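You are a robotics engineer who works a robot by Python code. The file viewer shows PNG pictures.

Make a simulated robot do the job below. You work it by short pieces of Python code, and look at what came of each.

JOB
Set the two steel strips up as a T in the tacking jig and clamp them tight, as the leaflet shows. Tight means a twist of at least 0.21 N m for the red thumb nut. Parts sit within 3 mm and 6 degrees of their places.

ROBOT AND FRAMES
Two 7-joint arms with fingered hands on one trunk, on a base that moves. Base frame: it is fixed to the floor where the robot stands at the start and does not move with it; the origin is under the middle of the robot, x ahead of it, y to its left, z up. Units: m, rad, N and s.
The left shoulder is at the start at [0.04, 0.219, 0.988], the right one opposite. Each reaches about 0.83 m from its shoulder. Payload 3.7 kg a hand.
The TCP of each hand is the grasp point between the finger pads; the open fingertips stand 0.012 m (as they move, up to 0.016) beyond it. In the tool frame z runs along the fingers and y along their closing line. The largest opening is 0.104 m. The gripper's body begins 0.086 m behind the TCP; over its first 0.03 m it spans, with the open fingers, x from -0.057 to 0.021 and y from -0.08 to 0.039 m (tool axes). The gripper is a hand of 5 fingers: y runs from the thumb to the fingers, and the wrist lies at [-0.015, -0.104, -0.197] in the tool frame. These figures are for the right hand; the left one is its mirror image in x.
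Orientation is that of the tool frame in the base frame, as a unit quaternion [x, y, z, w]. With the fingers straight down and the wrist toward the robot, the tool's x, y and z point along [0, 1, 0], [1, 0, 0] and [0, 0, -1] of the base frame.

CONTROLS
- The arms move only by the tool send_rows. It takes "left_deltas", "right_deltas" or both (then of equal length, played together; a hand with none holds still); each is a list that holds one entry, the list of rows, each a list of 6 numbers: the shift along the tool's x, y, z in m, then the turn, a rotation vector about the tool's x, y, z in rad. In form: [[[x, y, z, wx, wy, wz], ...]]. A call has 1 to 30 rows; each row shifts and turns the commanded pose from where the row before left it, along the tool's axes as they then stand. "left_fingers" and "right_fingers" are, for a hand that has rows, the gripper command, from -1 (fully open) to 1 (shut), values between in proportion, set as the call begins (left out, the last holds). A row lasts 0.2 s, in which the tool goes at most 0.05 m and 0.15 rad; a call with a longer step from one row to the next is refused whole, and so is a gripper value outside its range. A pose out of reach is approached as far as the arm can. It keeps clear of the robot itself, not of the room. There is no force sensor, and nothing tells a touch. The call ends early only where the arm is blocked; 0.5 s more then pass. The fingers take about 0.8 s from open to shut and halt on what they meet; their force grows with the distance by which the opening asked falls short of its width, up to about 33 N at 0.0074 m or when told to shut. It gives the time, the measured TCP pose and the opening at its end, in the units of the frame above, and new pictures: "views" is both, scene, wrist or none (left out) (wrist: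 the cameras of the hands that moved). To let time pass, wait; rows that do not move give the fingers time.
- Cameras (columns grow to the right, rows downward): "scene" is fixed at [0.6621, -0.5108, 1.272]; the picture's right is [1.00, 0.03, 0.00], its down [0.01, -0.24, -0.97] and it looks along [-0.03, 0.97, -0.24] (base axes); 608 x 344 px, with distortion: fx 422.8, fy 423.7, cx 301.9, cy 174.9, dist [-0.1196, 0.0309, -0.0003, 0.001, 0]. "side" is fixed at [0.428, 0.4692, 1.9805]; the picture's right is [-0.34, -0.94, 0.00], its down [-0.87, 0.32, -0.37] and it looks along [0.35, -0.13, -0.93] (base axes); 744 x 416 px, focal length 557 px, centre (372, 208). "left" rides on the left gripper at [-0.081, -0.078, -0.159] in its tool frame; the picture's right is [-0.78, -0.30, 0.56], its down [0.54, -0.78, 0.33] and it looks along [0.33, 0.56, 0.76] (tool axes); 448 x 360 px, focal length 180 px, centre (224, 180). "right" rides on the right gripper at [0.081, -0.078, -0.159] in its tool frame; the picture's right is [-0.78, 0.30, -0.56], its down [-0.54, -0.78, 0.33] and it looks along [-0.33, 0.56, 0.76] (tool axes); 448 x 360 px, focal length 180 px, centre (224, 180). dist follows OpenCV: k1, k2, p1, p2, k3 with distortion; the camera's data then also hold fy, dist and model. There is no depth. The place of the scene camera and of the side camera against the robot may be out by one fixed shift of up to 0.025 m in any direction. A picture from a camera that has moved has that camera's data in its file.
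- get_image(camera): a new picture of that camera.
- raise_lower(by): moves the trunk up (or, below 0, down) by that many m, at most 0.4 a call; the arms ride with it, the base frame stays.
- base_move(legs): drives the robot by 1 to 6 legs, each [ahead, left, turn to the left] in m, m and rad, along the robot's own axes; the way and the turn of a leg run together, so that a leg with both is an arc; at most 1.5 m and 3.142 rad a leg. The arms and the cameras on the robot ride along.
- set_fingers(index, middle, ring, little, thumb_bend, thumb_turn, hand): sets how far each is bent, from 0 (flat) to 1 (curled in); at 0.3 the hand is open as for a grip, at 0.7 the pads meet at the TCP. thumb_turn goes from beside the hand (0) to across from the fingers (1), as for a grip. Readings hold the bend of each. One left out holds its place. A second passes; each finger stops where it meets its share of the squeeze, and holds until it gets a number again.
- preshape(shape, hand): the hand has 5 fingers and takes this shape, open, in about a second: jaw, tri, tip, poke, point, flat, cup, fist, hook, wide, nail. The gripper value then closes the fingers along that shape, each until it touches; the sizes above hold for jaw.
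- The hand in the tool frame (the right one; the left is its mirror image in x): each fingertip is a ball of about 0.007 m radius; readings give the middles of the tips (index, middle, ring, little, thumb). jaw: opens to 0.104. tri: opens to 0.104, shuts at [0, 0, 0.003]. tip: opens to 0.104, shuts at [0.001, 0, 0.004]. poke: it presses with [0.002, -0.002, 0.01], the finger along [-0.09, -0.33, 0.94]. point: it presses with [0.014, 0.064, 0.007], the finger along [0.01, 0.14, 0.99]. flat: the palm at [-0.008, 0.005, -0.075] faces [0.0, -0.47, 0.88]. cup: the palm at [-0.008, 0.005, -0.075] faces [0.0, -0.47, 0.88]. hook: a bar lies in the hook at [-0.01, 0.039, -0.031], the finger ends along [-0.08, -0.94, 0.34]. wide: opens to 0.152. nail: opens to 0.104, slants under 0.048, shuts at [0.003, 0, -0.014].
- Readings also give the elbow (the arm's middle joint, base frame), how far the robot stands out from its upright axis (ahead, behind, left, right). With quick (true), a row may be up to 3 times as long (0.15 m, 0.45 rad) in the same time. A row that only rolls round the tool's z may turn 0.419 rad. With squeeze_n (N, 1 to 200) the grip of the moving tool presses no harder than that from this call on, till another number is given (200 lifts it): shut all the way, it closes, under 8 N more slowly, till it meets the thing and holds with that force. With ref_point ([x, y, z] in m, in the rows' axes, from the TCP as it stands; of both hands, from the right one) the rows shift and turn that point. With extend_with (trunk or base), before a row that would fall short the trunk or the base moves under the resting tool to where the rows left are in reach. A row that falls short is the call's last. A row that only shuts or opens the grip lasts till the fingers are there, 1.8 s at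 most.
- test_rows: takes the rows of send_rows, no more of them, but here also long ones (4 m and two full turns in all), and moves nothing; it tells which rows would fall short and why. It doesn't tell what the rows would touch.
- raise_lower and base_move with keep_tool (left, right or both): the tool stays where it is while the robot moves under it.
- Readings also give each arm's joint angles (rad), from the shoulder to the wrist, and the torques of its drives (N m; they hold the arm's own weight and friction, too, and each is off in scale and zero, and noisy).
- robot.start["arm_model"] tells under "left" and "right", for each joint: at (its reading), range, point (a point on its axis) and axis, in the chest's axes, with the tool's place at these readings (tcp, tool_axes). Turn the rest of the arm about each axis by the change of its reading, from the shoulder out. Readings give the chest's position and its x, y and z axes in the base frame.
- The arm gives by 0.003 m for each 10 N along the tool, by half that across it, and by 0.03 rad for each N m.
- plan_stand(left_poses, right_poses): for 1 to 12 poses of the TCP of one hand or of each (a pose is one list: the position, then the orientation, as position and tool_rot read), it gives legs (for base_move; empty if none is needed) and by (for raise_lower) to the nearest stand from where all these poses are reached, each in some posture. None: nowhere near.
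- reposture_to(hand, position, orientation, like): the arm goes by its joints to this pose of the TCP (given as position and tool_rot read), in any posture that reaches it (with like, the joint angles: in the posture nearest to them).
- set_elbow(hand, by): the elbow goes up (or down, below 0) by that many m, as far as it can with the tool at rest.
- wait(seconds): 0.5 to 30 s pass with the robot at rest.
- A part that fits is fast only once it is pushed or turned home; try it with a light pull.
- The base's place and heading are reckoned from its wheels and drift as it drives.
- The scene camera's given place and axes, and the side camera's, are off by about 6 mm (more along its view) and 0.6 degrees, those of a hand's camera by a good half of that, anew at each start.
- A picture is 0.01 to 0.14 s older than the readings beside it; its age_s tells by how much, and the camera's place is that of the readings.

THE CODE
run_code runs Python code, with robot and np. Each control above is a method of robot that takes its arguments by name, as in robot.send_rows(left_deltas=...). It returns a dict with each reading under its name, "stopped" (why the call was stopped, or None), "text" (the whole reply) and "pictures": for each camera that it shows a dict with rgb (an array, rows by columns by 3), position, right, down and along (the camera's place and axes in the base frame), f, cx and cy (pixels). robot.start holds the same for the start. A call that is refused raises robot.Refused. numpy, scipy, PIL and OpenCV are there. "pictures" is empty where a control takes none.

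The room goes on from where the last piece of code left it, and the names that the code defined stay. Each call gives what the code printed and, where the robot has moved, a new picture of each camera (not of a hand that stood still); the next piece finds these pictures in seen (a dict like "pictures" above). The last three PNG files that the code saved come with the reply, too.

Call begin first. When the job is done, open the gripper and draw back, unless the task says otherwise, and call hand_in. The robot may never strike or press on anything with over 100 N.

Request:
begin()

```text
The code runs in /workdir/runs/start0.
t: 0.0
left_position: [0.3615, 0.3298, 1.1729]
left_tool_rot: [0.706, 0.708, -0.001, 0.0]
left_grip_width: 0.1037
left_shape: jaw
left_bend: [0.3, 0.3, 0.3, 0.3, 0.3, 0.97]
left_fingertips: [[-0.0064, 0.0582, 0.003], [0.0113, 0.059, 0.0037], [0.0281, 0.0602, -0.0005], [0.0426, 0.0573, -0.0191], [0.0005, -0.0589, 0.0022]]
left_joint angles: [0.056, 2.274, 0.703, 1.581, 2.138, -1.552, 0.442]
left_joint torques: [5.76, 9.0, 4.59, -2.91, -0.33, 0.88, -0.06]
left_elbow: [0.045, 0.4505, 1.204]
right_position: [0.4241, -0.0317, 1.1092]
right_tool_rot: [0.707, 0.707, 0.001, 0.0]
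right_grip_width: 0.1035
right_shape: jaw
right_bend: [0.3, 0.3, 0.3, 0.3, 0.3, 0.97]
right_fingertips: [[0.0067, 0.0572, 0.0035], [-0.0112, 0.0587, 0.004], [-0.0274, 0.0591, 0.0], [-0.0427, 0.0564, -0.0191], [0.0003, -0.0594, 0.002]]
right_joint angles: [2.11, 0.305, -1.141, 1.585, -1.674, 1.967, -1.906]
right_joint torques: [10.98, 0.99, 5.01, -3.33, -0.76, -0.13, -0.12]
right_elbow: [0.2986, -0.2959, 1.1541]
trunk travel left (down, up): [-0.225, 0.246]
robot x, y, heading: [0.0005, -0.0014, -0.002]
stands out: [0.5, 0.428, 0.532, 0.368]
chest position: [0.0011, 0.001, 0.988]
chest axes: [[1.0, 0.0, -0.0004], [0.0, 1.0, -0.0013], [0.0004, 0.0013, 1.0]]
at 0 s; pictures: scene, right, left, side
```

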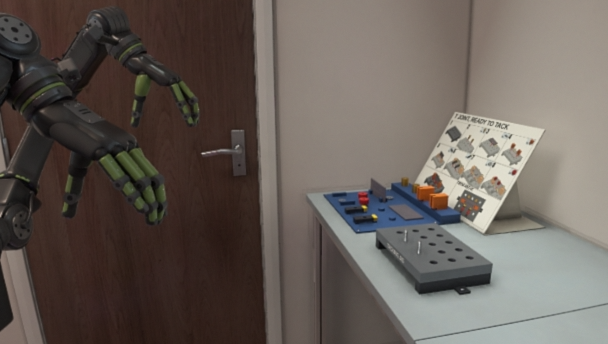

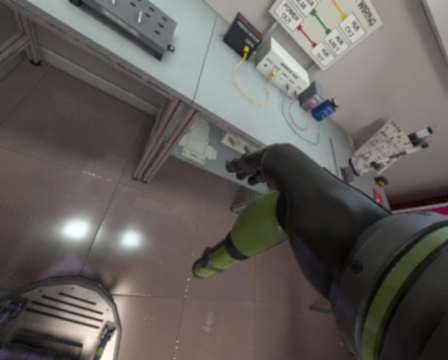

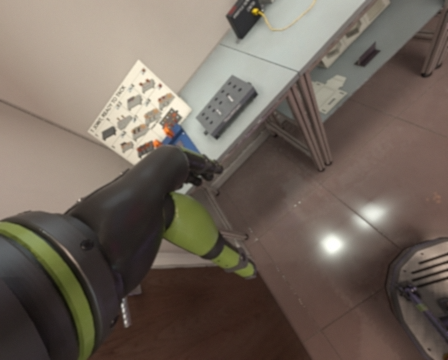

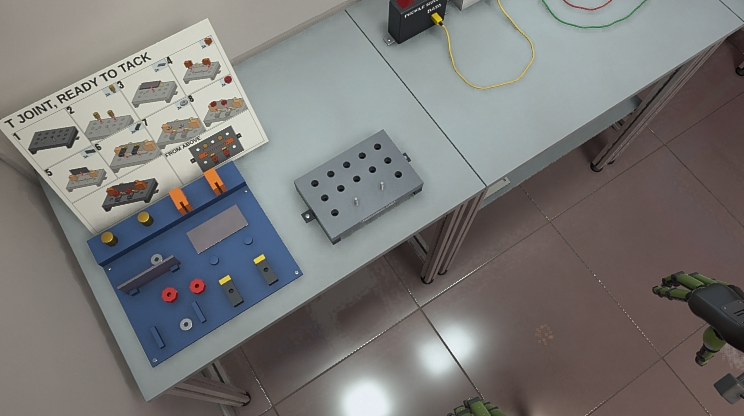

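```python
import numpy as np, cv2, json
from PIL import Image
print(robot.start.keys())
print(robot.start['text'] if 'text' in robot.start else '')
print(robot.start['arm_model'])
P=robot.start['pictures']
for k,v in P.items():
    print(k,{a:b for a,b in v.items() if a!='rgb'})
def save(img,name,crop=None,s=1):
    if crop is not None:
        x0,y0,x1,y1=crop
        img=img[y0:y1,x0:x1]
    if s!=1:
        img=cv2.resize(img,None,fx=s,fy=s,interpolation=cv2.INTER_CUBIC)
    Image.fromarray(img).save(name)
save(P['side']['rgb'],'a.png',(0,10,280,240),4)
save(P['side']['rgb'],'b.png',(70,110,440,380),3)
save(P['scene']['rgb'],'c.png',(300,100,560,310),4)
```

```text
dict_keys(['stopped', 'text', 't', 'left_position', 'left_tool_rot', 'left_grip_width', 'left_shape', 'left_bend', 'left_fingertips', 'left_joint angles', 'left_joint torques', 'left_elbow', 'right_position', 'right_tool_rot', 'right_grip_width', 'right_shape', 'right_bend', 'right_fingertips', 'right_joint angles', 'right_joint torques', 'right_elbow', 'trunk travel left (down, up)', 'robot x, y, heading', 'stands out', 'chest position', 'chest axes', 'pictures', 'arm_model'])
t: 0.0
left_position: [0.3615, 0.3298, 1.1729]
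left_tool_rot: [0.706, 0.708, -0.001, 0.0]
left_grip_width: 0.1037
left_shape: jaw
left_bend: [0.3, 0.3, 0.3, 0.3, 0.3, 0.97]
left_fingertips: [[-0.0064, 0.0582, 0.003], [0.0113, 0.059, 0.0037], [0.0281, 0.0602, -0.0005], [0.0426, 0.0573, -0.0191], [0.0005, -0.0589, 0.0022]]
left_joint angles: [0.056, 2.274, 0.703, 1.581, 2.138, -1.552, 0.442]
left_joint torques: [5.76, 9.0, 4.59, -2.91, -0.33, 0.88, -0.06]
left_elbow: [0.045, 0.4505, 1.204]
right_position: [0.4241, -0.0317, 1.1092]
right_tool_rot: [0.707, 0.707, 0.001, 0.0]
right_grip_width: 0.1035
right_shape: jaw
right_bend: [0.3, 0.3, 0.3, 0.3, 0.3, 0.97]
right_fingertips: [[0.0067, 0.0572, 0.0035], [-0.0112, 0.0587, 0.004], [-0.0274, 0.0591, 0.0], [-0.0427, 0.0564, -0.0191], [0.0003, -0.0594, 0.002]]
right_joint angles: [2.11, 0.305, -1.141, 1.585, -1.674, 1.967, -1.906]
right_joint torques: [10.98, 0.99, 5.01, -3.33, -0.76, -0.13, -0.12]
right_elbow: [0.2986, -0.2959, 1.1541]
trunk travel left (down, up): [-0.225, 0.246]
robot x, y, heading: [0.0005, -0.0014, -0.002]
stands out: [0.5, 0.428, 0.532, 0.368]
chest position: [0.0011, 0.001, 0.988]
chest axes: [[1.0, 0.0, -0.0004], [0.0, 1.0, -0.0013], [0.0004, 0.0013, 1.0]]
{'left': {'at': [0.05515, 2.27399, 0.70424, 1.58127, 2.13716, -1.55073, 0.44209], 'range': [[-1.15192, 2.96706], [-0.40143, 2.56563], [-2.56563, 2.56563], [0.03491, 2.51327], [-2.86234, 2.86234], [-2.00713, 2.00713], [-3.00197, 3.00197]], 'point': [[0.0396, 0.1493, 0.0008], [0.0396, 0.2179, 0.0009], [0.0362, 0.2904, 0.0624], [0.0429, 0.4511, 0.2167], [0.111, 0.4263, 0.2792], [0.2572, 0.3412, 0.3844], [0.2903, 0.3412, 0.3405]], 'axis': [[0.0, -1.0, -0.0013], [0.9985, -0.0001, 0.0556], [0.0359, -0.7619, -0.6467], [0.6787, 0.4936, -0.5438], [-0.7338, 0.4274, -0.5281], [-0.3404, -0.904, -0.2586], [-0.6025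, -0.0015, 0.7981]], 'slides': [False, False, False, False, False, False, False], 'tcp': [0.3618, 0.3265, 0.1872], 'tool_axes': [[-0.0012, 1.0, 0.0009], [1.0, 0.0012, 0.0009], [0.0009, 0.0009, -1.0]]}, 'right': {'at': [2.1101, 0.30578, -1.14162, 1.58458, -1.67464, 1.96629, -1.90573], 'range': [[-1.15192, 2.96706], [-0.40143, 2.56563], [-2.56563, 2.56563], [0.03491, 2.51327], [-2.86234, 2.86234], [-2.00713, 2.00713], [-3.00197, 3.00197]], 'point': [[0.0396, -0.1519, 0.0004], [0.0396, -0.2204, 0.0003], [0.1174, -0.2491, 0.0469], [0.2995, -0.2988, 0.1656], [0.3168, -0.223, 0.2217], [0.3187, -0.0497, 0.3196], [0.3518, -0.0496, 0.2757]], 'axis': [[0.0, -1.0, -0.0013], [0.5139, 0.0011, -0.8578], [0.8181, -0.3016, 0.4897], [-0.5747, -0.3978, 0.7152], [0.0097, 0.8705, 0.492], [-0.7543, 0.3294, -0.5679], [0.602, 0.002, -0.7985]], 'slides': [False, False, False, False, False, False, False], 'tcp': [0.4232, -0.0342, 0.1224], 'tool_axes': [[-0.0006, 1.0, 0.0021], [1.0, 0.0006, 0.0002], [0.0002, 0.0021, -1.0]]}}
scene {'position': array([ 0.6621, -0.5108,  1.272 ]), 'right': array([0.9994, 0.0339, 0.    ]), 'down': array([ 0.0082, -0.241 , -0.9705]), 'along': array([-0.0329,  0.9699, -0.2411]), 'f': 422.8, 'cx': 301.9, 'cy': 174.9, 'fy': 423.7, 'dist': array([-0.1196,  0.0309, -0.0003,  0.001 ,  0.    ]), 'model': 'radial', 'age_s': 0.066}
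right {'position': array([0.3456, 0.0514, 1.2668]), 'right': array([ 0.2974, -0.7757,  0.5567]), 'down': array([-0.7772, -0.5353, -0.3307]), 'along': array([ 0.5545, -0.3343, -0.7621]), 'f': 180.2, 'cx': 224.0, 'cy': 180.0, 'age_s': 0.046}
left {'position': array([0.2866, 0.2489, 1.3326]), 'right': array([-0.2941, -0.778 , -0.5552]), 'down': array([-0.7779,  0.5324, -0.3339]), 'along': array([ 0.5553,  0.3337, -0.7618]), 'f': 180.2, 'cx': 224.0, 'cy': 180.0, 'age_s': 0.021}
side {'position': array([0.428 , 0.4692, 1.9805]), 'right': array([-0.3405, -0.9403,  0.    ]), 'down': array([-0.8741,  0.3165, -0.3684]), 'along': array([ 0.3464, -0.1254, -0.9297]), 'f': 557.3, 'cx': 372.0, 'cy': 208.0, 'age_s': 0.06}
at 0 s; pictures: a.png, b.png, c.png
```

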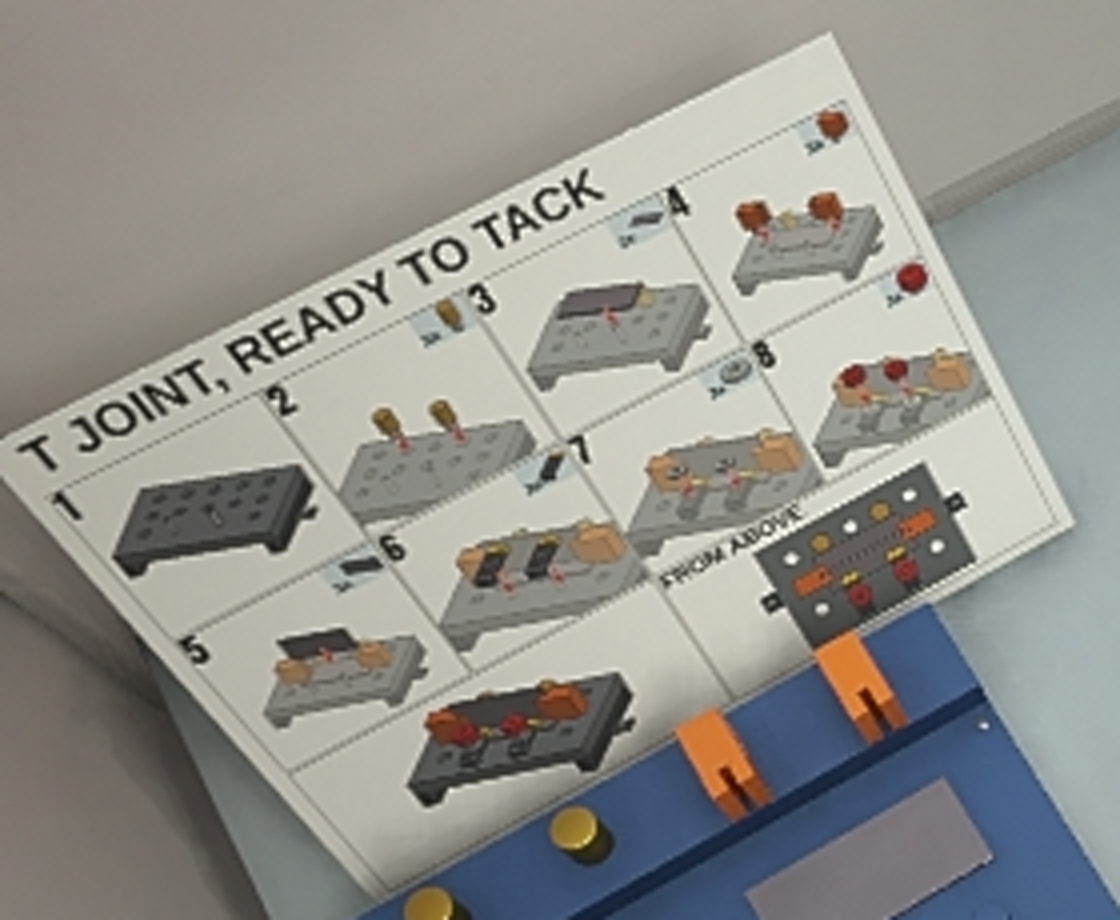

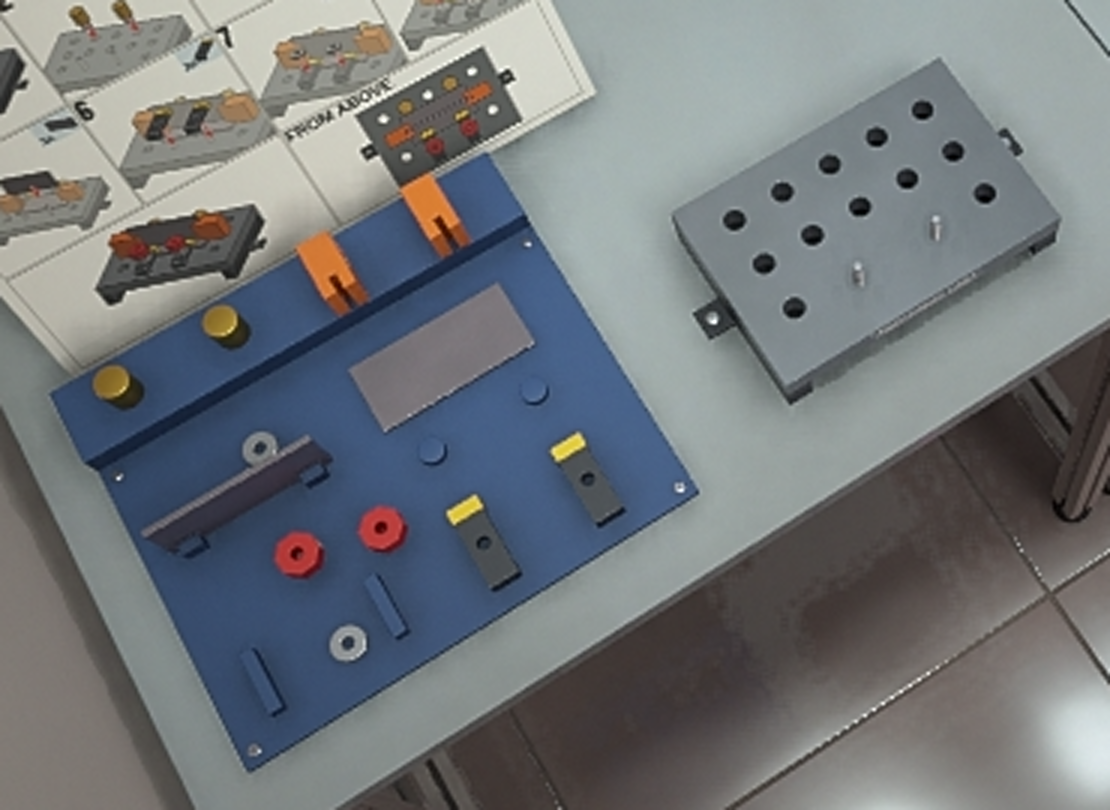

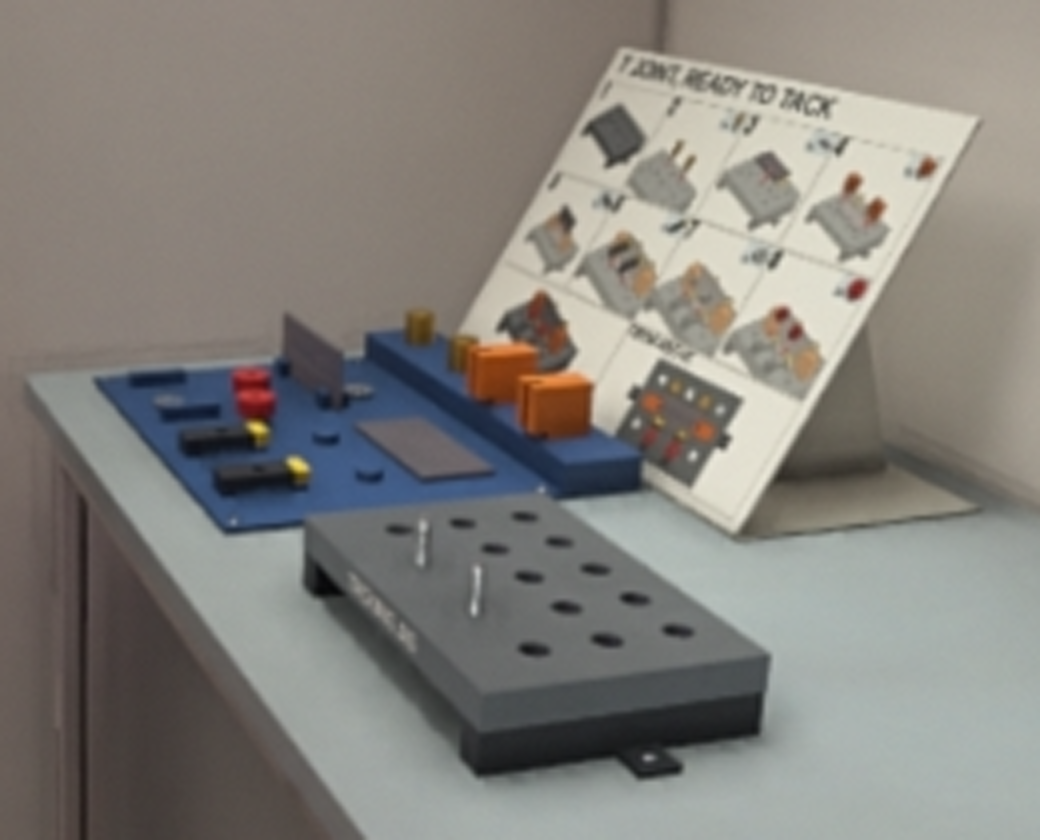

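```python
import time
from scipy.spatial.transform import Rotation as Rot
np.set_printoptions(precision=4,suppress=True,linewidth=150)
def camR(c):
    return np.array([c['right'],c['down'],c['along']],float)
def ray(c,u,v):
    if 'dist' in c and c.get('dist') is not None:
        K=np.array([[c['f'],0,c['cx']],[0,c.get('fy',c['f']),c['cy']],[0,0,1]])
        p=cv2.undistortPoints(np.array([[[u,v]]],float),K,np.array(c['dist'],float))[0,0]
        d=np.array([p[0],p[1],1])
    else:
        d=np.array([(u-c['cx'])/c['f'],(v-c['cy'])/c['f'],1])
    d=camR(c).T@d
    return np.array(c['position'],float),d/np.linalg.norm(d)
def proj(c,X):
    X=np.atleast_2d(np.array(X,float))
    q=(X-np.array(c['position']))@camR(c).T
    x=q[:,0]/q[:,2];y=q[:,1]/q[:,2]
    if 'dist' in c and c.get('dist') is not None:
        k1,k2,p1,p2,k3=c['dist'];r2=x*x+y*y
        rad=1+k1*r2+k2*r2*r2+k3*r2**3
        x,y=x*rad+2*p1*x*y+p2*(r2+2*x*x),y*rad+p1*(r2+2*y*y)+2*p2*x*y
    return np.stack([c['f']*x+c['cx'],c.get('fy',c['f'])*y+c['cy']],1)
def tri(rays):
    A=np.zeros((3,3));b=np.zeros(3)
    for o,d in rays:
        M=np.eye(3)-np.outer(d,d);A+=M;b+=M@o
    X=np.linalg.solve(A,b)
    e=[np.linalg.norm((np.eye(3)-np.outer(d,d))@(X-o)) for o,d in rays]
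    return X,np.array(e)
def onz(c,u,v,z):
    o,d=ray(c,u,v);return o+d*(z-o[2])/d[2]
def unc(p,x0,y0,s): return ((p[0]+0.5)/s+x0-0.5,(p[1]+0.5)/s+y0-0.5)
sd=[(735,220),(782,191),(829,164),(876,137),(922,110),(764,263),(812,234),(860,206),(907,178),(953,151),(794,308),(985,193)]
sc=[(525,516),(558,542),(595,569),(635,598),(678,630),(461,523),(494,549),(529,577),(566,607),(606,640),(398,529),(534,649)]
names=['b1','b2','b3','b4','b5','m1','m2','m3','m4','m5','f1','f5']
more={'stud1top':((857,264),(423,519)),'stud2top':((937,217),(477,565)),'pin1':((113,382),(419,313)),'pin2':((221,322),(462,338)),
'nut1':((297,553),(251,373)),'nut2':((381,527),(256,394)),'washer1':((349,642),(168,401)),'washer2':((260,448),(357,390)),
'trayFR':((698,492),(226,532)),'trayFL':((250,770),(95,379)),'stripBR':((499,284),(493,471)),'stripFR':((535,343),(421,478)),'stripFL':((386,431),(356,423)),
'jigFR':((1060,217),(485,694)),'jigBR':((939,59),(770,657)),'jigFL':((784,385),(304,516))}
for n,a,b in list(zip(names,sd,sc))+[(k,v[0],v[1]) for k,v in more.items()]:
    X,e=tri([ray(P['side'],*unc(a,70,110,3)),ray(P['scene'],*unc(b,300,100,4))])
    print(n,X,e)
```

```text
b1 [0.9271 0.4183 0.9117] [0.0062 0.0062]
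b2 [0.9368 0.3802 0.911 ] [0.0056 0.0056]
b3 [0.9462 0.3419 0.9106] [0.006 0.006]
b4 [0.9555 0.3031 0.9105] [0.0063 0.0063]
b5 [0.965  0.2644 0.9101] [0.0064 0.0064]
m1 [0.8883 0.4095 0.9111] [0.0052 0.0052]
m2 [0.8982 0.371  0.9106] [0.0054 0.0054]
m3 [0.9076 0.3322 0.9102] [0.0057 0.0057]
m4 [0.9169 0.2935 0.91  ] [0.0057 0.0057]
m5 [0.9261 0.2551 0.9094] [0.0058 0.0058]
f1 [0.8497 0.4007 0.9107] [0.0054 0.0054]
f5 [0.8875 0.2456 0.9093] [0.0058 0.0058]
stud1top [0.8541 0.3521 0.9362] [0.004 0.004]
stud2top [0.8688 0.2888 0.9358] [0.0042 0.0042]
pin1 [0.9493 0.845  0.9253] [0.0061 0.0061]
pin2 [0.9677 0.769  0.9246] [0.0064 0.0064]
nut1 [0.8027 0.7622 0.8975] [0.0058 0.0058]
nut2 [0.8008 0.7062 0.8976] [0.0056 0.0056]
washer1 [0.7382 0.7479 0.8789] [0.005 0.005]
washer2 [0.8889 0.7749 0.8803] [0.0057 0.0057]
trayFR [0.761  0.503  0.8677] [0.0057 0.0057]
trayFL [0.6821 0.8277 0.8724] [0.0056 0.0056]
stripBR [0.9522 0.5901 0.8784] [0.0063 0.0063]
stripFR [0.9002 0.578  0.8777] [0.006 0.006]
stripFL [0.8731 0.6912 0.8796] [0.0071 0.0071]
jigFR [0.8531 0.2022 0.9071] [0.0059 0.0059]
jigBR [1.0017 0.2376 0.9078] [0.0067 0.0067]
jigFL [0.7992 0.4248 0.9093] [0.005 0.005]
at 0 s; pictures: none, as the robot has not moved
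```

```python
S=P['side'];C=P['scene']
for n,a,b in [('cornerFL',(145,400),(306.5,194)),('seamF',(486,187),(414,341)),('leafTR',(207,18),(545,129)),('leafBR',(268,141),(484,233)),('leafTL',(-3,122),(455,112))]:
    print(n,*tri([ray(S,*a),ray(C,*b)]))
print(onz(S,145,400,0.868),onz(S,486,187,0.868),onz(S,744,12,0.868),onz(S,345,10,0.868),onz(S,38,170,0.868))
# floor points
print('leg',onz(S,428,280,0),onz(S,245,402,0))
L=P['left'];R=P['right']
save(L['rgb'],'a.png',None,2);save(R['rgb'],'b.png',None,2);save(C['rgb'],'c.png',None,2)
import inspect
print([m for m in dir(robot) if not m.startswith('_')])
```

```text
cornerFL [0.6268 0.857  0.8649] [0.0045 0.0045]
seamF [0.8141 0.0643 0.8581] [0.0062 0.0062]
leafTR [1.2229 0.5144 1.1342] [0.0082 0.0082]
leafBR [1.0813 0.4828 0.874 ] [0.0085 0.0085]
leafTL [1.1231 0.913  1.1365] [0.0065 0.0065]
[0.6217 0.8552 0.868 ] [0.8042 0.0687 0.868 ] [ 1.021  -0.7326  0.868 ] [1.3659 0.2014 0.868 ] [1.1783 0.9815 0.868 ]
leg [0.8318 0.1065 0.    ] [0.6521 0.8418 0.    ]
['Refused', 'start']
at 0 s; pictures: a.png, b.png, c.png
```

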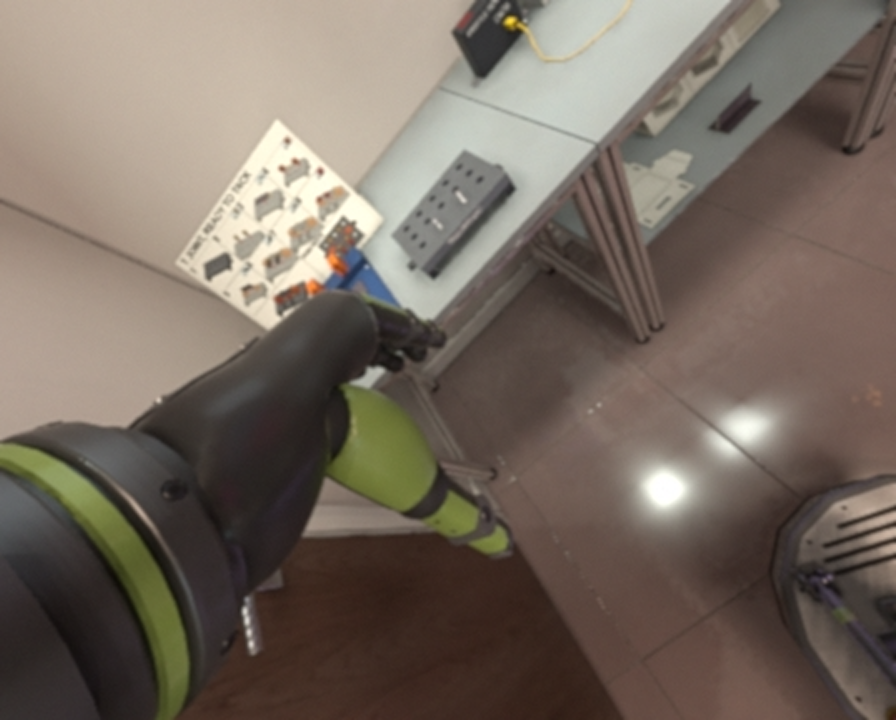

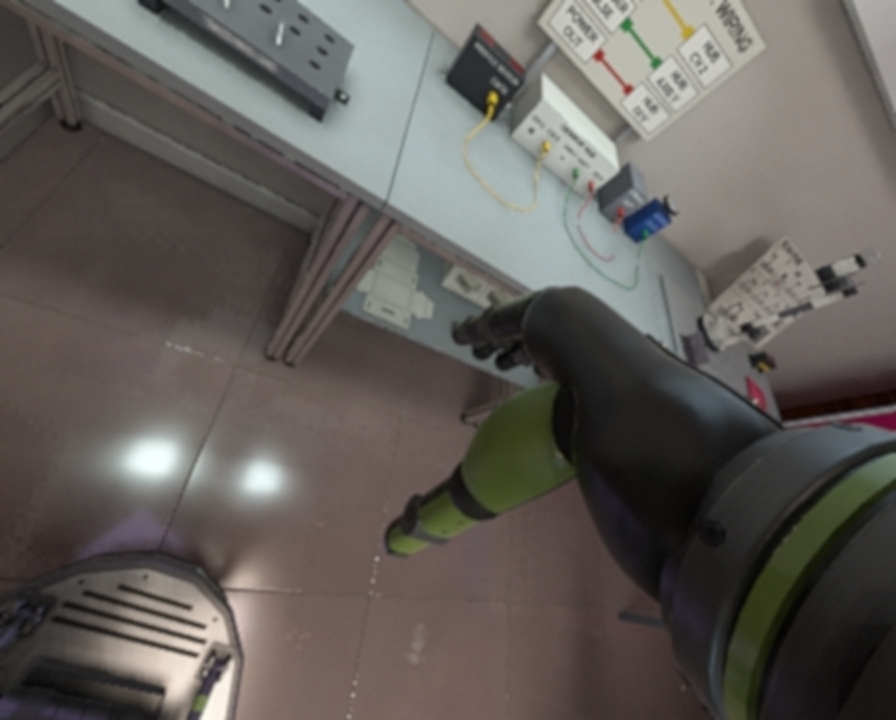

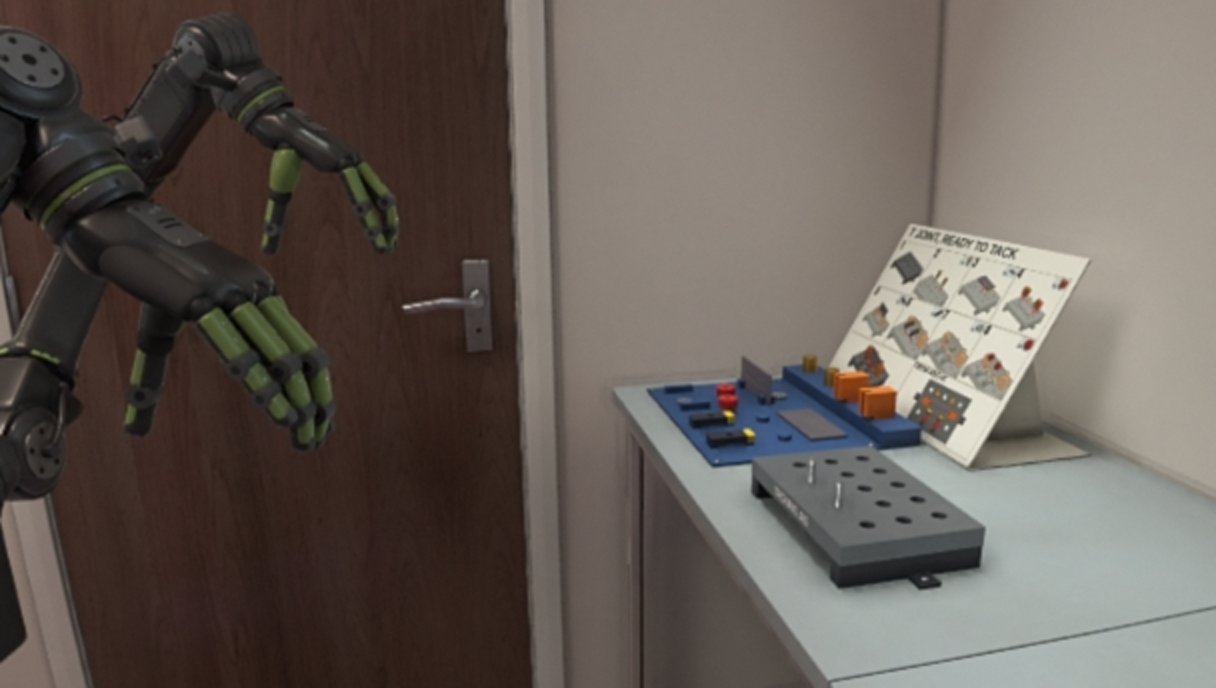

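```python
th0=np.radians(13.7)
U=np.array([np.cos(th0),np.sin(th0),0]);V=np.array([-np.sin(th0),np.cos(th0),0]);Z=np.array([0,0,1.])
def uv(X): X=np.array(X);return np.array([X@U,X@V,X[2]])
def W(u,v,z): return u*U+v*V+z*Z
for p in [(265,287),(310,359),(255,268)]:
    print('door floor',uv(onz(L,*p,0)))
print('handle',uv(tri([ray(L,127,325),ray(C,202,154)])[0]),tri([ray(L,127,325),ray(C,202,154)])[1])
print('base',tri([ray(L,388,275),ray(R,120,310)]))
for z in (0.2,0.3): print(z,onz(L,388,275,z),onz(R,120,320,z),onz(R,70,276,z))
AM=robot.start['arm_model']
def fk(hand,q):
    m=AM[hand];T=np.eye(4);pts=[];axs=[]
    for i in range(7):
        a=np.array(m['axis'][i]);a=a/np.linalg.norm(a);p=np.array(m['point'][i])
        pts.append(T[:3,:3]@p+T[:3,3]);axs.append(T[:3,:3]@a)
        Ri=Rot.from_rotvec(a*(q[i]-m['at'][i])).as_matrix()
        Ti=np.eye(4);Ti[:3,:3]=Ri;Ti[:3,3]=p-Ri@p
        T=T@Ti
    R0=np.array(m['tool_axes']).T
    uu,_,vv=np.linalg.svd(R0);R0=uu@vv
    return T[:3,:3]@np.array(m['tcp'])+T[:3,3],T[:3,:3]@R0,np.array(pts),np.array(axs)
def jac(hand,q):
    p,Rm,pts,axs=fk(hand,q)
    return np.vstack([np.cross(axs,p-pts).T,axs.T])
def Rdown(yaw):
    y=np.array([np.cos(yaw),np.sin(yaw),0]);z=np.array([0,0,-1.]);return np.stack([np.cross(y,z),y,z],1)
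from scipy.optimize import least_squares
def ik(hand,p,Rm,q0,w=0.002):
    rg=np.array(AM[hand]['range'])
    q0=np.clip(q0,rg[:,0]+0.051,rg[:,1]-0.051)
    def f(q):
        a,b,_,_=fk(hand,q)
        return np.r_[a-p,0.3*Rot.from_matrix(b@Rm.T).as_rotvec(),w*(q-q0)]
    r=least_squares(f,q0,bounds=(rg[:,0]+0.05,rg[:,1]-0.05))
    return r.x,np.linalg.norm(r.fun[:6])
for h in ('left','right'):
    p,Rm,pts,axs=fk(h,AM[h]['at']);print(np.linalg.norm(pts[3]-pts[1]),np.linalg.norm(pts[5]-pts[3]),Rm.T@(pts[5]-p))
def quat(Rm): return Rot.from_matrix(Rm).as_quat()
poses=[list(W(1.122,0.596,0.93))+list(quat(Rdown(th0))),list(W(0.96,0.03,0.93))+list(quat(Rdown(th0))),list(W(0.89,0.55,0.88))+list(quat(Rdown(th0))),list(W(1.0,0.07,1.0))+list(quat(Rdown(th0)))]
print(robot.plan_stand(left_poses=poses)['text'])
```

```text
door floor [0.5063 0.7297 0.    ]
door floor [0.1105 0.7253 0.    ]
door floor [0.638  0.7188 0.    ]
handle [0.4839 0.6369 1.0287] [0.0047 0.0047]
base (array([0.4318, 0.2944, 2.3483]), array([0.0624, 0.0624]))
0.2 [0.1905 0.1754 0.2   ] [ 0.1697 -0.1894  0.2   ] [0.2598 0.0842 0.2   ]
0.3 [0.199  0.1819 0.3   ] [ 0.1862 -0.1668  0.3   ] [0.2679 0.0811 0.3   ]
0.31774639258377113 0.2934719577745036 [ 0.015  -0.1044 -0.1973]
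0.31783432791314403 0.2934884154442897 [-0.015  -0.1045 -0.1973]
legs: [[0.525, 0.225, 0.0]]
by: 0.1
at 0 s; pictures: scene, side
```

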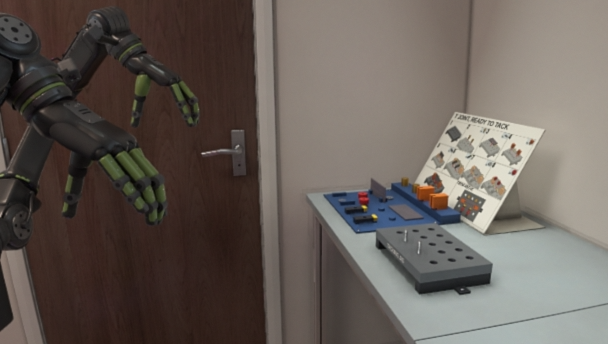

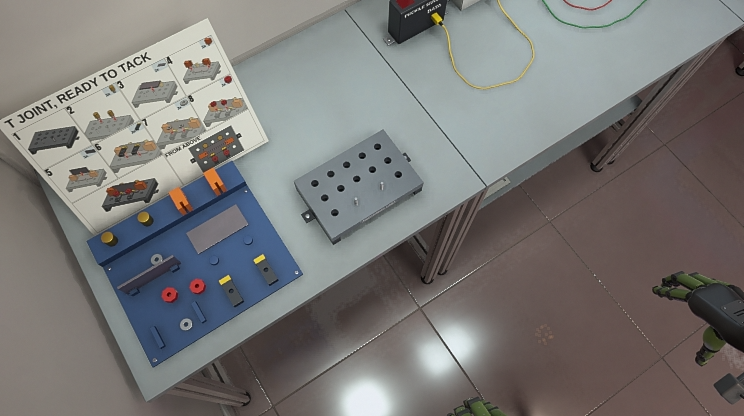

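```python
rng=np.random.default_rng(0)
def best_ik(hand,p,Rm,n=8):
    rg=np.array(AM[hand]['range']);out=[]
    seeds=[np.array(AM[hand]['at'])]+[rng.uniform(rg[:,0],rg[:,1]) for _ in range(n)]
    for s in seeds:
        def f(q):
            a,b,_,_=fk(hand,q)
            x=(q-rg.mean(1))/(rg[:,1]-rg[:,0])*2
            return np.r_[a-p,0.3*Rot.from_matrix(b@Rm.T).as_rotvec(),0.003*x**3]
        r=least_squares(f,np.clip(s,rg[:,0]+.01,rg[:,1]-.01),bounds=(rg[:,0],rg[:,1]),max_nfev=40)
        if np.linalg.norm(r.fun[:6])<2e-3:
            q=r.x;out.append((min((q-rg[:,0]).min(),(rg[:,1]-q).min()),q,fk(hand,q)[2][3]))
    out.sort(key=lambda t:-t[0]);return out
t0=time.time()
for zc in (1.05,1.2):
  st=np.array([0.54,0.08,zc])
  print('chest',zc)
  for n,p,yaws in [('pin1',(1.122,.596,.93),(0,)),('fork',(1.11,.43,.93),(-90,0,90)),('jig',(.96,.108,.93),(-90,0,90)),('washer',(.894,.552,.88),(0,))]:
    for y in yaws:
        o=best_ik('left',np.array(p)-st,Rdown(np.radians(y)),3)
        print(n,y,[(round(a,2),np.round(b,2),np.round(c+st,2)) for a,b,c in o[:1]])
print(time.time()-t0)
```

```text
chest 1.05
pin1 0 [(np.float64(0.52), array([ 1.91,  0.12,  1.84,  1.08, -1.4 , -1.23, -1.27]), array([0.88, 0.35, 1.15]))]
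fork -90 [(np.float64(0.26), array([ 1.73,  0.66, -1.66,  0.53, -0.86,  1.74,  1.54]), array([0.84, 0.48, 1.09]))]
fork 0 [(np.float64(0.41), array([ 1.75,  1.08, -1.57,  1.59, -1.81,  1.16, -2.59]), array([0.74, 0.57, 1.08]))]
fork 90 [(np.float64(0.21), array([ 1.97,  0.59, -2.04,  1.23,  1.41, -1.8 ,  2.07]), array([0.83, 0.46, 1.15]))]
jig -90 [(np.float64(0.72), array([ 1.52,  0.61, -1.25,  1.8 ,  1.84, -1.26, -0.39]), array([0.85, 0.46, 1.04]))]
jig 0 [(np.float64(0.4), array([ 2.02,  0.43, -1.75,  2.11,  1.28, -1.44,  1.72]), array([0.85, 0.41, 1.18]))]
jig 90 [(np.float64(0.21), array([ 2.19, -0.06, -2.07,  1.49, -1.05,  1.8 , -0.31]), array([0.84, 0.26, 1.23]))]
washer 0 [(np.float64(0.43), array([-0.44,  1.11,  0.89,  2.09,  1.27, -1.47,  0.14]), array([0.54, 0.59, 0.93]))]
chest 1.2
pin1 0 [(np.float64(0.55), array([1.67, 0.15, 2.01, 1.08, 1.95, 1.05, 1.68]), array([0.89, 0.36, 1.22]))]
fork -90 [(np.float64(0.43), array([ 1.38,  0.66, -1.39,  0.53, -1.07,  1.58,  1.41]), array([0.84, 0.48, 1.16]))]
fork 0 [(np.float64(0.13), array([ 1.86, -0.27,  2.24,  1.59, -1.1 , -0.86, -1.61]), array([0.88, 0.23, 1.28]))]
fork 90 [(np.float64(0.17), array([ 1.39,  0.64, -1.51,  1.23,  0.91, -1.84,  2.11]), array([0.84, 0.47, 1.16]))]
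jig -90 [(np.float64(0.71), array([ 1.15,  0.61, -1.27,  1.8 ,  1.55, -1.12, -0.51]), array([0.83, 0.47, 1.1 ]))]
jig 0 [(np.float64(0.4), array([ 1.69,  0.38, -1.95,  2.12, -2.3 ,  1.39, -1.23]), array([0.88, 0.4 , 1.23]))]
jig 90 []
washer 0 [(np.float64(0.51), array([-0.4 ,  0.79,  0.61,  2.  ,  0.97, -1.25, -0.07]), array([0.51, 0.53, 1.  ]))]
3.0880870819091797
at 0 s; pictures: none, as the robot has not moved
```

```python
r=robot.raise_lower(by=0.15)
r=robot.base_move(legs=[[0,0,th0],[0.53,0.07,0]])
print(r['text'])
```

```text
t: 6.8
left_position: [0.7681, 0.6024, 1.3239]
left_tool_rot: [0.615, 0.789, 0.0, 0.002]
left_grip_width: 0.1037
left_shape: jaw
left_bend: [0.3, 0.3, 0.3, 0.3, 0.3, 0.97]
left_fingertips: [[-0.0064, 0.0582, 0.003], [0.0113, 0.059, 0.0037], [0.0281, 0.0602, -0.0005], [0.0426, 0.0573, -0.0191], [0.0005, -0.0589, 0.0022]]
left_joint angles: [0.059, 2.274, 0.7, 1.583, 2.14, -1.55, 0.443]
left_joint torques: [5.14, 8.86, 4.46, -3.18, -0.38, 0.91, -0.15]
left_elbow: [0.4313, 0.6456, 1.356]
right_position: [0.9168, 0.2676, 1.259]
right_tool_rot: [0.615, 0.789, 0.0, 0.001]
right_grip_width: 0.1035
right_shape: jaw
right_bend: [0.3, 0.3, 0.3, 0.3, 0.3, 0.97]
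right_fingertips: [[0.0067, 0.0572, 0.0035], [-0.0112, 0.0587, 0.004], [-0.0274, 0.0591, 0.0], [-0.0427, 0.0564, -0.0191], [0.0003, -0.0594, 0.002]]
right_joint angles: [2.11, 0.307, -1.141, 1.587, -1.674, 1.969, -1.906]
right_joint torques: [10.02, 0.7, 4.43, -3.52, -0.86, -0.22, -0.13]
right_elbow: [0.8621, -0.0215, 1.3044]
trunk travel left (down, up): [-0.375, 0.096]
robot x, y, heading: [0.5002, 0.1939, 0.243]
stands out: [0.499, 0.361, 0.531, 0.368]
chest position: [0.4986, 0.1978, 1.1367]
chest axes: [[0.9702, 0.2424, 0.0003], [-0.2424, 0.9702, -0.0011], [-0.0006, 0.001, 1.0]]
at 7 s; pictures: scene, right, left, side
```

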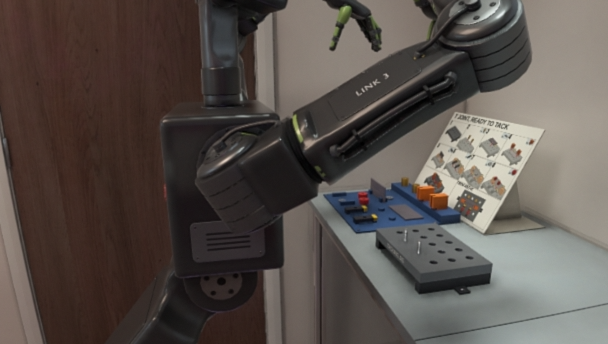

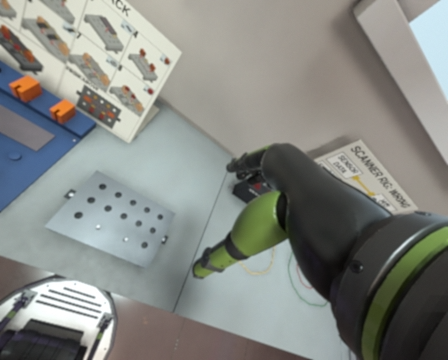

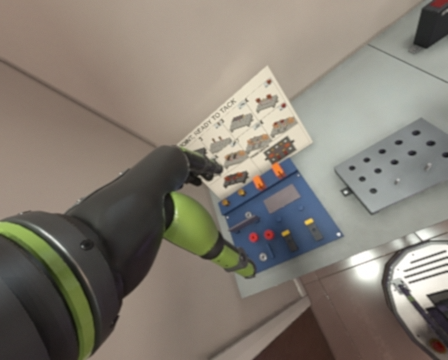

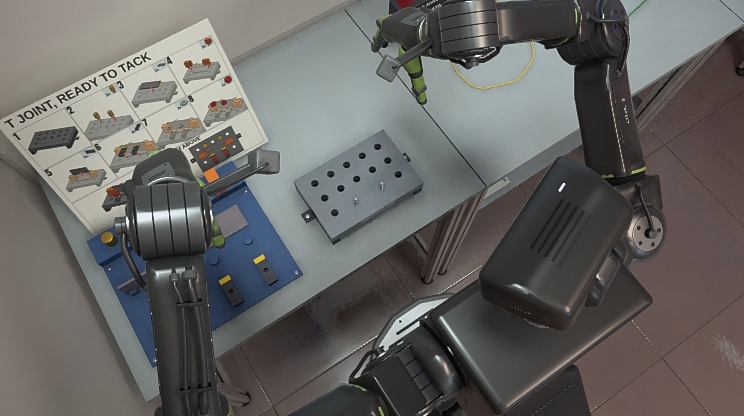

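```python
Rb=np.stack([U,V,Z],0)   # base -> bench
last={'r':r}
def camB(c):
    d=dict(c)
    for k in ('position','right','down','along'): d[k]=Rb@np.array(c[k],float)
    return d
def pose(h,r=None):
    r=r or last['r']
    return Rb@np.array(r[h+'_position']),Rb@Rot.from_quat(r[h+'_tool_rot']).as_matrix()
cmd={h:pose(h) for h in ('left','right')}
def upd(r):
    if 'left_position' in r: last['r']=r
    if r.get('stopped'): print('STOPPED',r['stopped'])
    return r
def rows_to(p0,R0,p1,R1,step=0.04,astep=0.12,n=None):
    rv=Rot.from_matrix(R0.T@R1).as_rotvec()
    if n is None: n=max(1,int(np.ceil(max(np.linalg.norm(p1-p0)/step,np.linalg.norm(rv)/astep)-1e-9)))
    rows=[];Rc=R0.copy();dR=Rot.from_rotvec(rv/n).as_matrix()
    for i in range(n):
        rows.append([float(x) for x in np.r_[Rc.T@((p1-p0)/n),rv/n]]);Rc=Rc@dR
    return rows
def rel(h):
    p,Rm=pose(h);return (p-cmd[h][0])*1000,np.degrees(Rot.from_matrix(Rm@cmd[h][1].T).as_rotvec())
def st(h):
    r=last['r'];p,Rm=pose(h);e,a=rel(h)
    print(h,'p',p,'err mm',np.round(e,1),'deg',np.round(a,2),'w',r[h+'_grip_width'],'elb',np.round(Rb@np.array(r[h+'_elbow']),2),'q',np.round(r[h+'_joint angles'],2))
def fing(h,g,n=1,**kw):
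    return upd(robot.send_rows(**{h+'_deltas':[[[0]*6]*n],h+'_fingers':g},**kw))
tab={}
for shp in ('tip','tri','nail','jaw'):
    upd(robot.preshape(shape=shp,hand='left'))
    tab[shp]=[]
    for g in (-1,-0.5,0,0.25,0.5,0.75,0.9,1):
        r=fing('left',g)
        tab[shp].append((g,r['left_grip_width'],np.array(r['left_fingertips']),r['left_bend']))
        print(shp,g,r['left_grip_width'],np.round(np.array(r['left_fingertips'])*1000,1).tolist(),r['left_bend'])
st('left');st('right');print(r['t'])
```

```text
tip -1 0.1018 [[0.5, 55.6, 2.7], [10.2, -3.7, -47.7], [25.5, -7.4, -55.1], [37.5, -9.7, -62.2], [-0.9, -59.9, 1.6]] [0.31, 0.93, 0.95, 0.96, 0.3, 0.97]
tip -0.5 0.0728 [[-0.1, 41.2, 5.0], [9.2, -4.7, -48.1], [25.2, -7.8, -56.0], [35.8, -8.1, -62.3], [0.0, -41.8, 3.3]] [0.43, 0.93, 0.95, 0.96, 0.43, 0.99]
tip 0 0.0511 [[0.1, 33.7, 3.7], [9.1, -4.7, -47.6], [25.1, -7.6, -54.3], [35.8, -8.1, -62.3], [0.1, -32.8, 3.6]] [0.5, 0.93, 0.95, 0.96, 0.5, 1.0]
tip 0.25 0.0384 [[-0.2, 27.6, 3.7], [9.1, -4.7, -47.6], [25.1, -7.6, -54.3], [37.3, -8.4, -62.9], [1.5, -28.0, 3.1]] [0.54, 0.93, 0.95, 0.96, 0.57, 1.0]
tip 0.5 0.0226 [[-0.1, 17.8, 4.0], [9.1, -4.7, -47.6], [25.1, -7.6, -54.3], [35.6, -8.1, -61.7], [-0.2, -19.1, 3.6]] [0.61, 0.93, 0.95, 0.96, 0.62, 1.0]
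tip 0.75 0.0133 [[-2.7, 7.1, 1.7], [9.3, -3.8, -48.5], [24.3, -7.6, -57.6], [35.8, -9.1, -63.9], [-1.1, -7.6, 1.0]] [0.71, 0.94, 0.96, 0.98, 0.66, 1.0]
tip 0.9 0.0086 [[-3.2, 5.1, 1.9], [9.1, -4.3, -50.3], [25.5, -6.9, -57.6], [35.8, -9.1, -63.9], [0.5, -4.4, 1.1]] [0.71, 0.95, 0.97, 0.98, 0.68, 1.0]
tip 1 0.0 [[-2.6, 3.5, 4.4], [9.1, -4.3, -50.3], [25.5, -6.9, -57.6], [35.8, -9.1, -63.9], [2.8, -3.4, 2.7]] [0.7, 0.95, 0.97, 0.98, 0.7, 1.0]
tri -1 0.0983 [[-8.2, 55.3, 4.2], [9.0, 58.3, 4.3], [25.2, -7.0, -54.7], [37.2, -7.6, -62.5], [0.4, -59.0, 2.1]] [0.32, 0.3, 0.95, 0.96, 0.33, 0.97]
tri -0.5 0.0786 [[-9.2, 46.7, 3.7], [8.5, 45.8, 3.3], [25.2, -7.0, -54.7], [37.2, -7.6, -62.5], [-0.2, -46.2, 3.2]] [0.4, 0.4, 0.95, 0.96, 0.4, 0.99]
tri 0 0.0502 [[-9.0, 33.3, 4.0], [9.2, 33.0, 4.2], [25.2, -7.0, -54.7], [35.9, -8.1, -62.6], [0.0, -32.7, 3.1]] [0.5, 0.5, 0.95, 0.96, 0.52, 1.0]
tri 0.25 0.0343 [[-8.3, 25.3, 3.1], [9.0, 25.3, 4.2], [24.6, -7.3, -56.2], [37.0, -7.5, -62.4], [-0.5, -25.3, 2.9]] [0.55, 0.56, 0.95, 0.96, 0.57, 1.0]
tri 0.5 0.0245 [[-8.6, 19.7, 4.2], [9.2, 19.8, 4.0], [25.1, -7.4, -55.0], [35.7, -8.4, -62.0], [-0.4, -20.4, 3.4]] [0.6, 0.6, 0.95, 0.96, 0.61, 1.0]
tri 0.75 0.0123 [[-9.0, 12.3, 4.0], [8.9, 12.7, 3.9], [24.5, -7.3, -55.4], [35.7, -8.4, -62.0], [0.2, -13.2, 2.8]] [0.66, 0.66, 0.95, 0.96, 0.65, 1.0]
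tri 0.9 0.0055 [[-8.4, 8.1, 2.4], [8.9, 7.4, 2.2], [24.5, -6.8, -56.3], [35.9, -7.6, -63.5], [-1.0, -3.1, 0.8]] [0.7, 0.7, 0.96, 0.97, 0.73, 1.0]
tri 1 0.0 [[-10.1, 3.1, 2.3], [9.6, 1.3, 1.6], [24.7, -7.0, -58.7], [36.0, -8.7, -65.2], [-0.9, 1.0, 1.4]] [0.71, 0.72, 0.97, 0.98, 0.72, 1.0]
nail -1 0.1016 [[-1.1, 56.4, 2.2], [9.4, -3.7, -46.8], [24.4, -6.6, -55.0], [36.2, -9.2, -62.1], [-0.6, -59.4, 2.1]] [0.31, 0.93, 0.95, 0.96, 0.33, 0.97]
nail -0.5 0.0775 [[0.5, 45.7, 4.1], [9.4, -3.7, -46.8], [24.8, -7.0, -55.0], [37.2, -7.9, -62.6], [0.9, -46.0, 2.7]] [0.4, 0.93, 0.95, 0.96, 0.4, 0.99]
nail 0 0.0529 [[-0.1, 32.0, -9.8], [8.1, -4.4, -47.1], [25.4, -6.8, -56.2], [36.4, -7.9, -62.7], [0.0, -33.6, -12.8]] [0.57, 0.93, 0.95, 0.96, 0.38, 1.0]
nail 0.25 0.0394 [[-1.8, 25.9, -13.7], [8.8, -4.3, -47.7], [25.4, -6.8, -56.2], [36.3, -9.1, -62.3], [-0.1, -27.3, -15.1]] [0.66, 0.93, 0.95, 0.96, 0.44, 1.0]
nail 0.5 0.0251 [[-2.9, 19.6, -14.1], [8.4, -3.8, -46.6], [25.1, -7.6, -54.5], [36.0, -8.5, -61.8], [-2.1, -19.3, -14.4]] [0.71, 0.93, 0.95, 0.96, 0.5, 1.0]
nail 0.75 0.0129 [[-3.8, 12.2, -15.2], [8.4, -3.7, -48.2], [25.2, -6.4, -55.6], [36.0, -8.5, -61.8], [-2.5, -12.6, -16.0]] [0.74, 0.93, 0.95, 0.96, 0.5, 1.0]
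nail 0.9 0.0034 [[-5.0, 6.6, -14.9], [8.4, -3.7, -48.2], [25.2, -6.4, -55.6], [36.0, -8.5, -61.8], [-3.1, -7.8, -16.0]] [0.76, 0.94, 0.95, 0.97, 1.0, 1.0]
nail 1 0.0 [[-5.2, 3.6, -13.5], [9.2, -3.6, -50.4], [25.1, -6.5, -57.3], [36.0, -8.3, -63.8], [-0.6, -5.1, -16.0]] [0.77, 0.95, 0.97, 0.98, 0.99, 1.0]
jaw -1 0.1029 [[-5.8, 55.8, 3.8], [11.0, 58.7, 4.1], [28.0, 59.6, 0.6], [42.8, 56.7, -19.5], [-0.4, -59.9, 2.2]] [0.31, 0.3, 0.3, 0.3, 0.3, 0.97]
jaw -0.5 0.075 [[-6.2, 46.3, 4.0], [11.0, 45.2, 4.1], [26.5, 47.4, 0.8], [43.0, 47.0, -15.5], [-0.1, -45.8, 3.3]] [0.4, 0.4, 0.4, 0.41, 0.42, 0.99]
jaw 0 0.0514 [[-6.2, 32.8, 4.0], [11.4, 33.2, 4.7], [26.9, 32.9, 1.1], [43.4, 35.9, -13.0], [0.3, -32.8, 3.2]] [0.5, 0.5, 0.5, 0.5, 0.5, 1.0]
jaw 0.25 0.0393 [[-6.0, 27.4, 4.4], [10.6, 26.7, 4.1], [26.4, 28.3, 1.5], [42.5, 30.7, -13.3], [-0.6, -27.2, 2.9]] [0.55, 0.56, 0.54, 0.55, 0.54, 1.0]
jaw 0.5 0.024 [[-5.9, 15.5, 2.9], [11.5, 18.5, 3.0], [27.1, 19.8, 0.9], [43.2, 22.6, -12.7], [-1.7, -13.0, 0.9]] [0.65, 0.62, 0.6, 0.6, 0.62, 1.0]
jaw 0.75 0.013 [[-6.0, 9.3, 2.1], [10.7, 10.8, 1.6], [25.7, 14.1, 0.6], [43.8, 17.2, -12.4], [-1.3, -4.0, 0.3]] [0.7, 0.68, 0.65, 0.65, 0.78, 1.0]
jaw 0.9 0.0055 [[-6.1, 8.8, 4.0], [11.5, 9.6, 3.3], [26.3, 11.6, 1.1], [43.2, 12.9, -12.5], [0.2, -9.5, 2.9]] [0.68, 0.68, 0.68, 0.68, 0.68, 1.0]
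jaw 1 0.0 [[-7.4, 1.0, 2.5], [10.7, 2.0, 3.3], [26.8, 3.2, 0.5], [42.9, 5.9, -12.3], [1.5, -1.5, 2.0]] [0.71, 0.71, 0.71, 0.71, 0.7, 1.0]
left p [0.8904 0.4029 1.3246] err mm [ 1.4 -0.5  0.7] deg [ 0.02  0.16 -0.07] w 0.0 elb [0.57 0.53 1.35] q [ 0.06  2.28  0.7   1.58  2.14 -1.55  0.44]
right p [0.9555 0.0443 1.2593] err mm [1.4 1.4 0.3] deg [ 0.02  0.16 -0.  ] w 0.1035 elb [ 0.83 -0.23  1.3 ] q [ 2.11  0.3  -1.14  1.58 -1.68  1.97 -1.91]
43.4
at 44 s; pictures: scene, left, side
```

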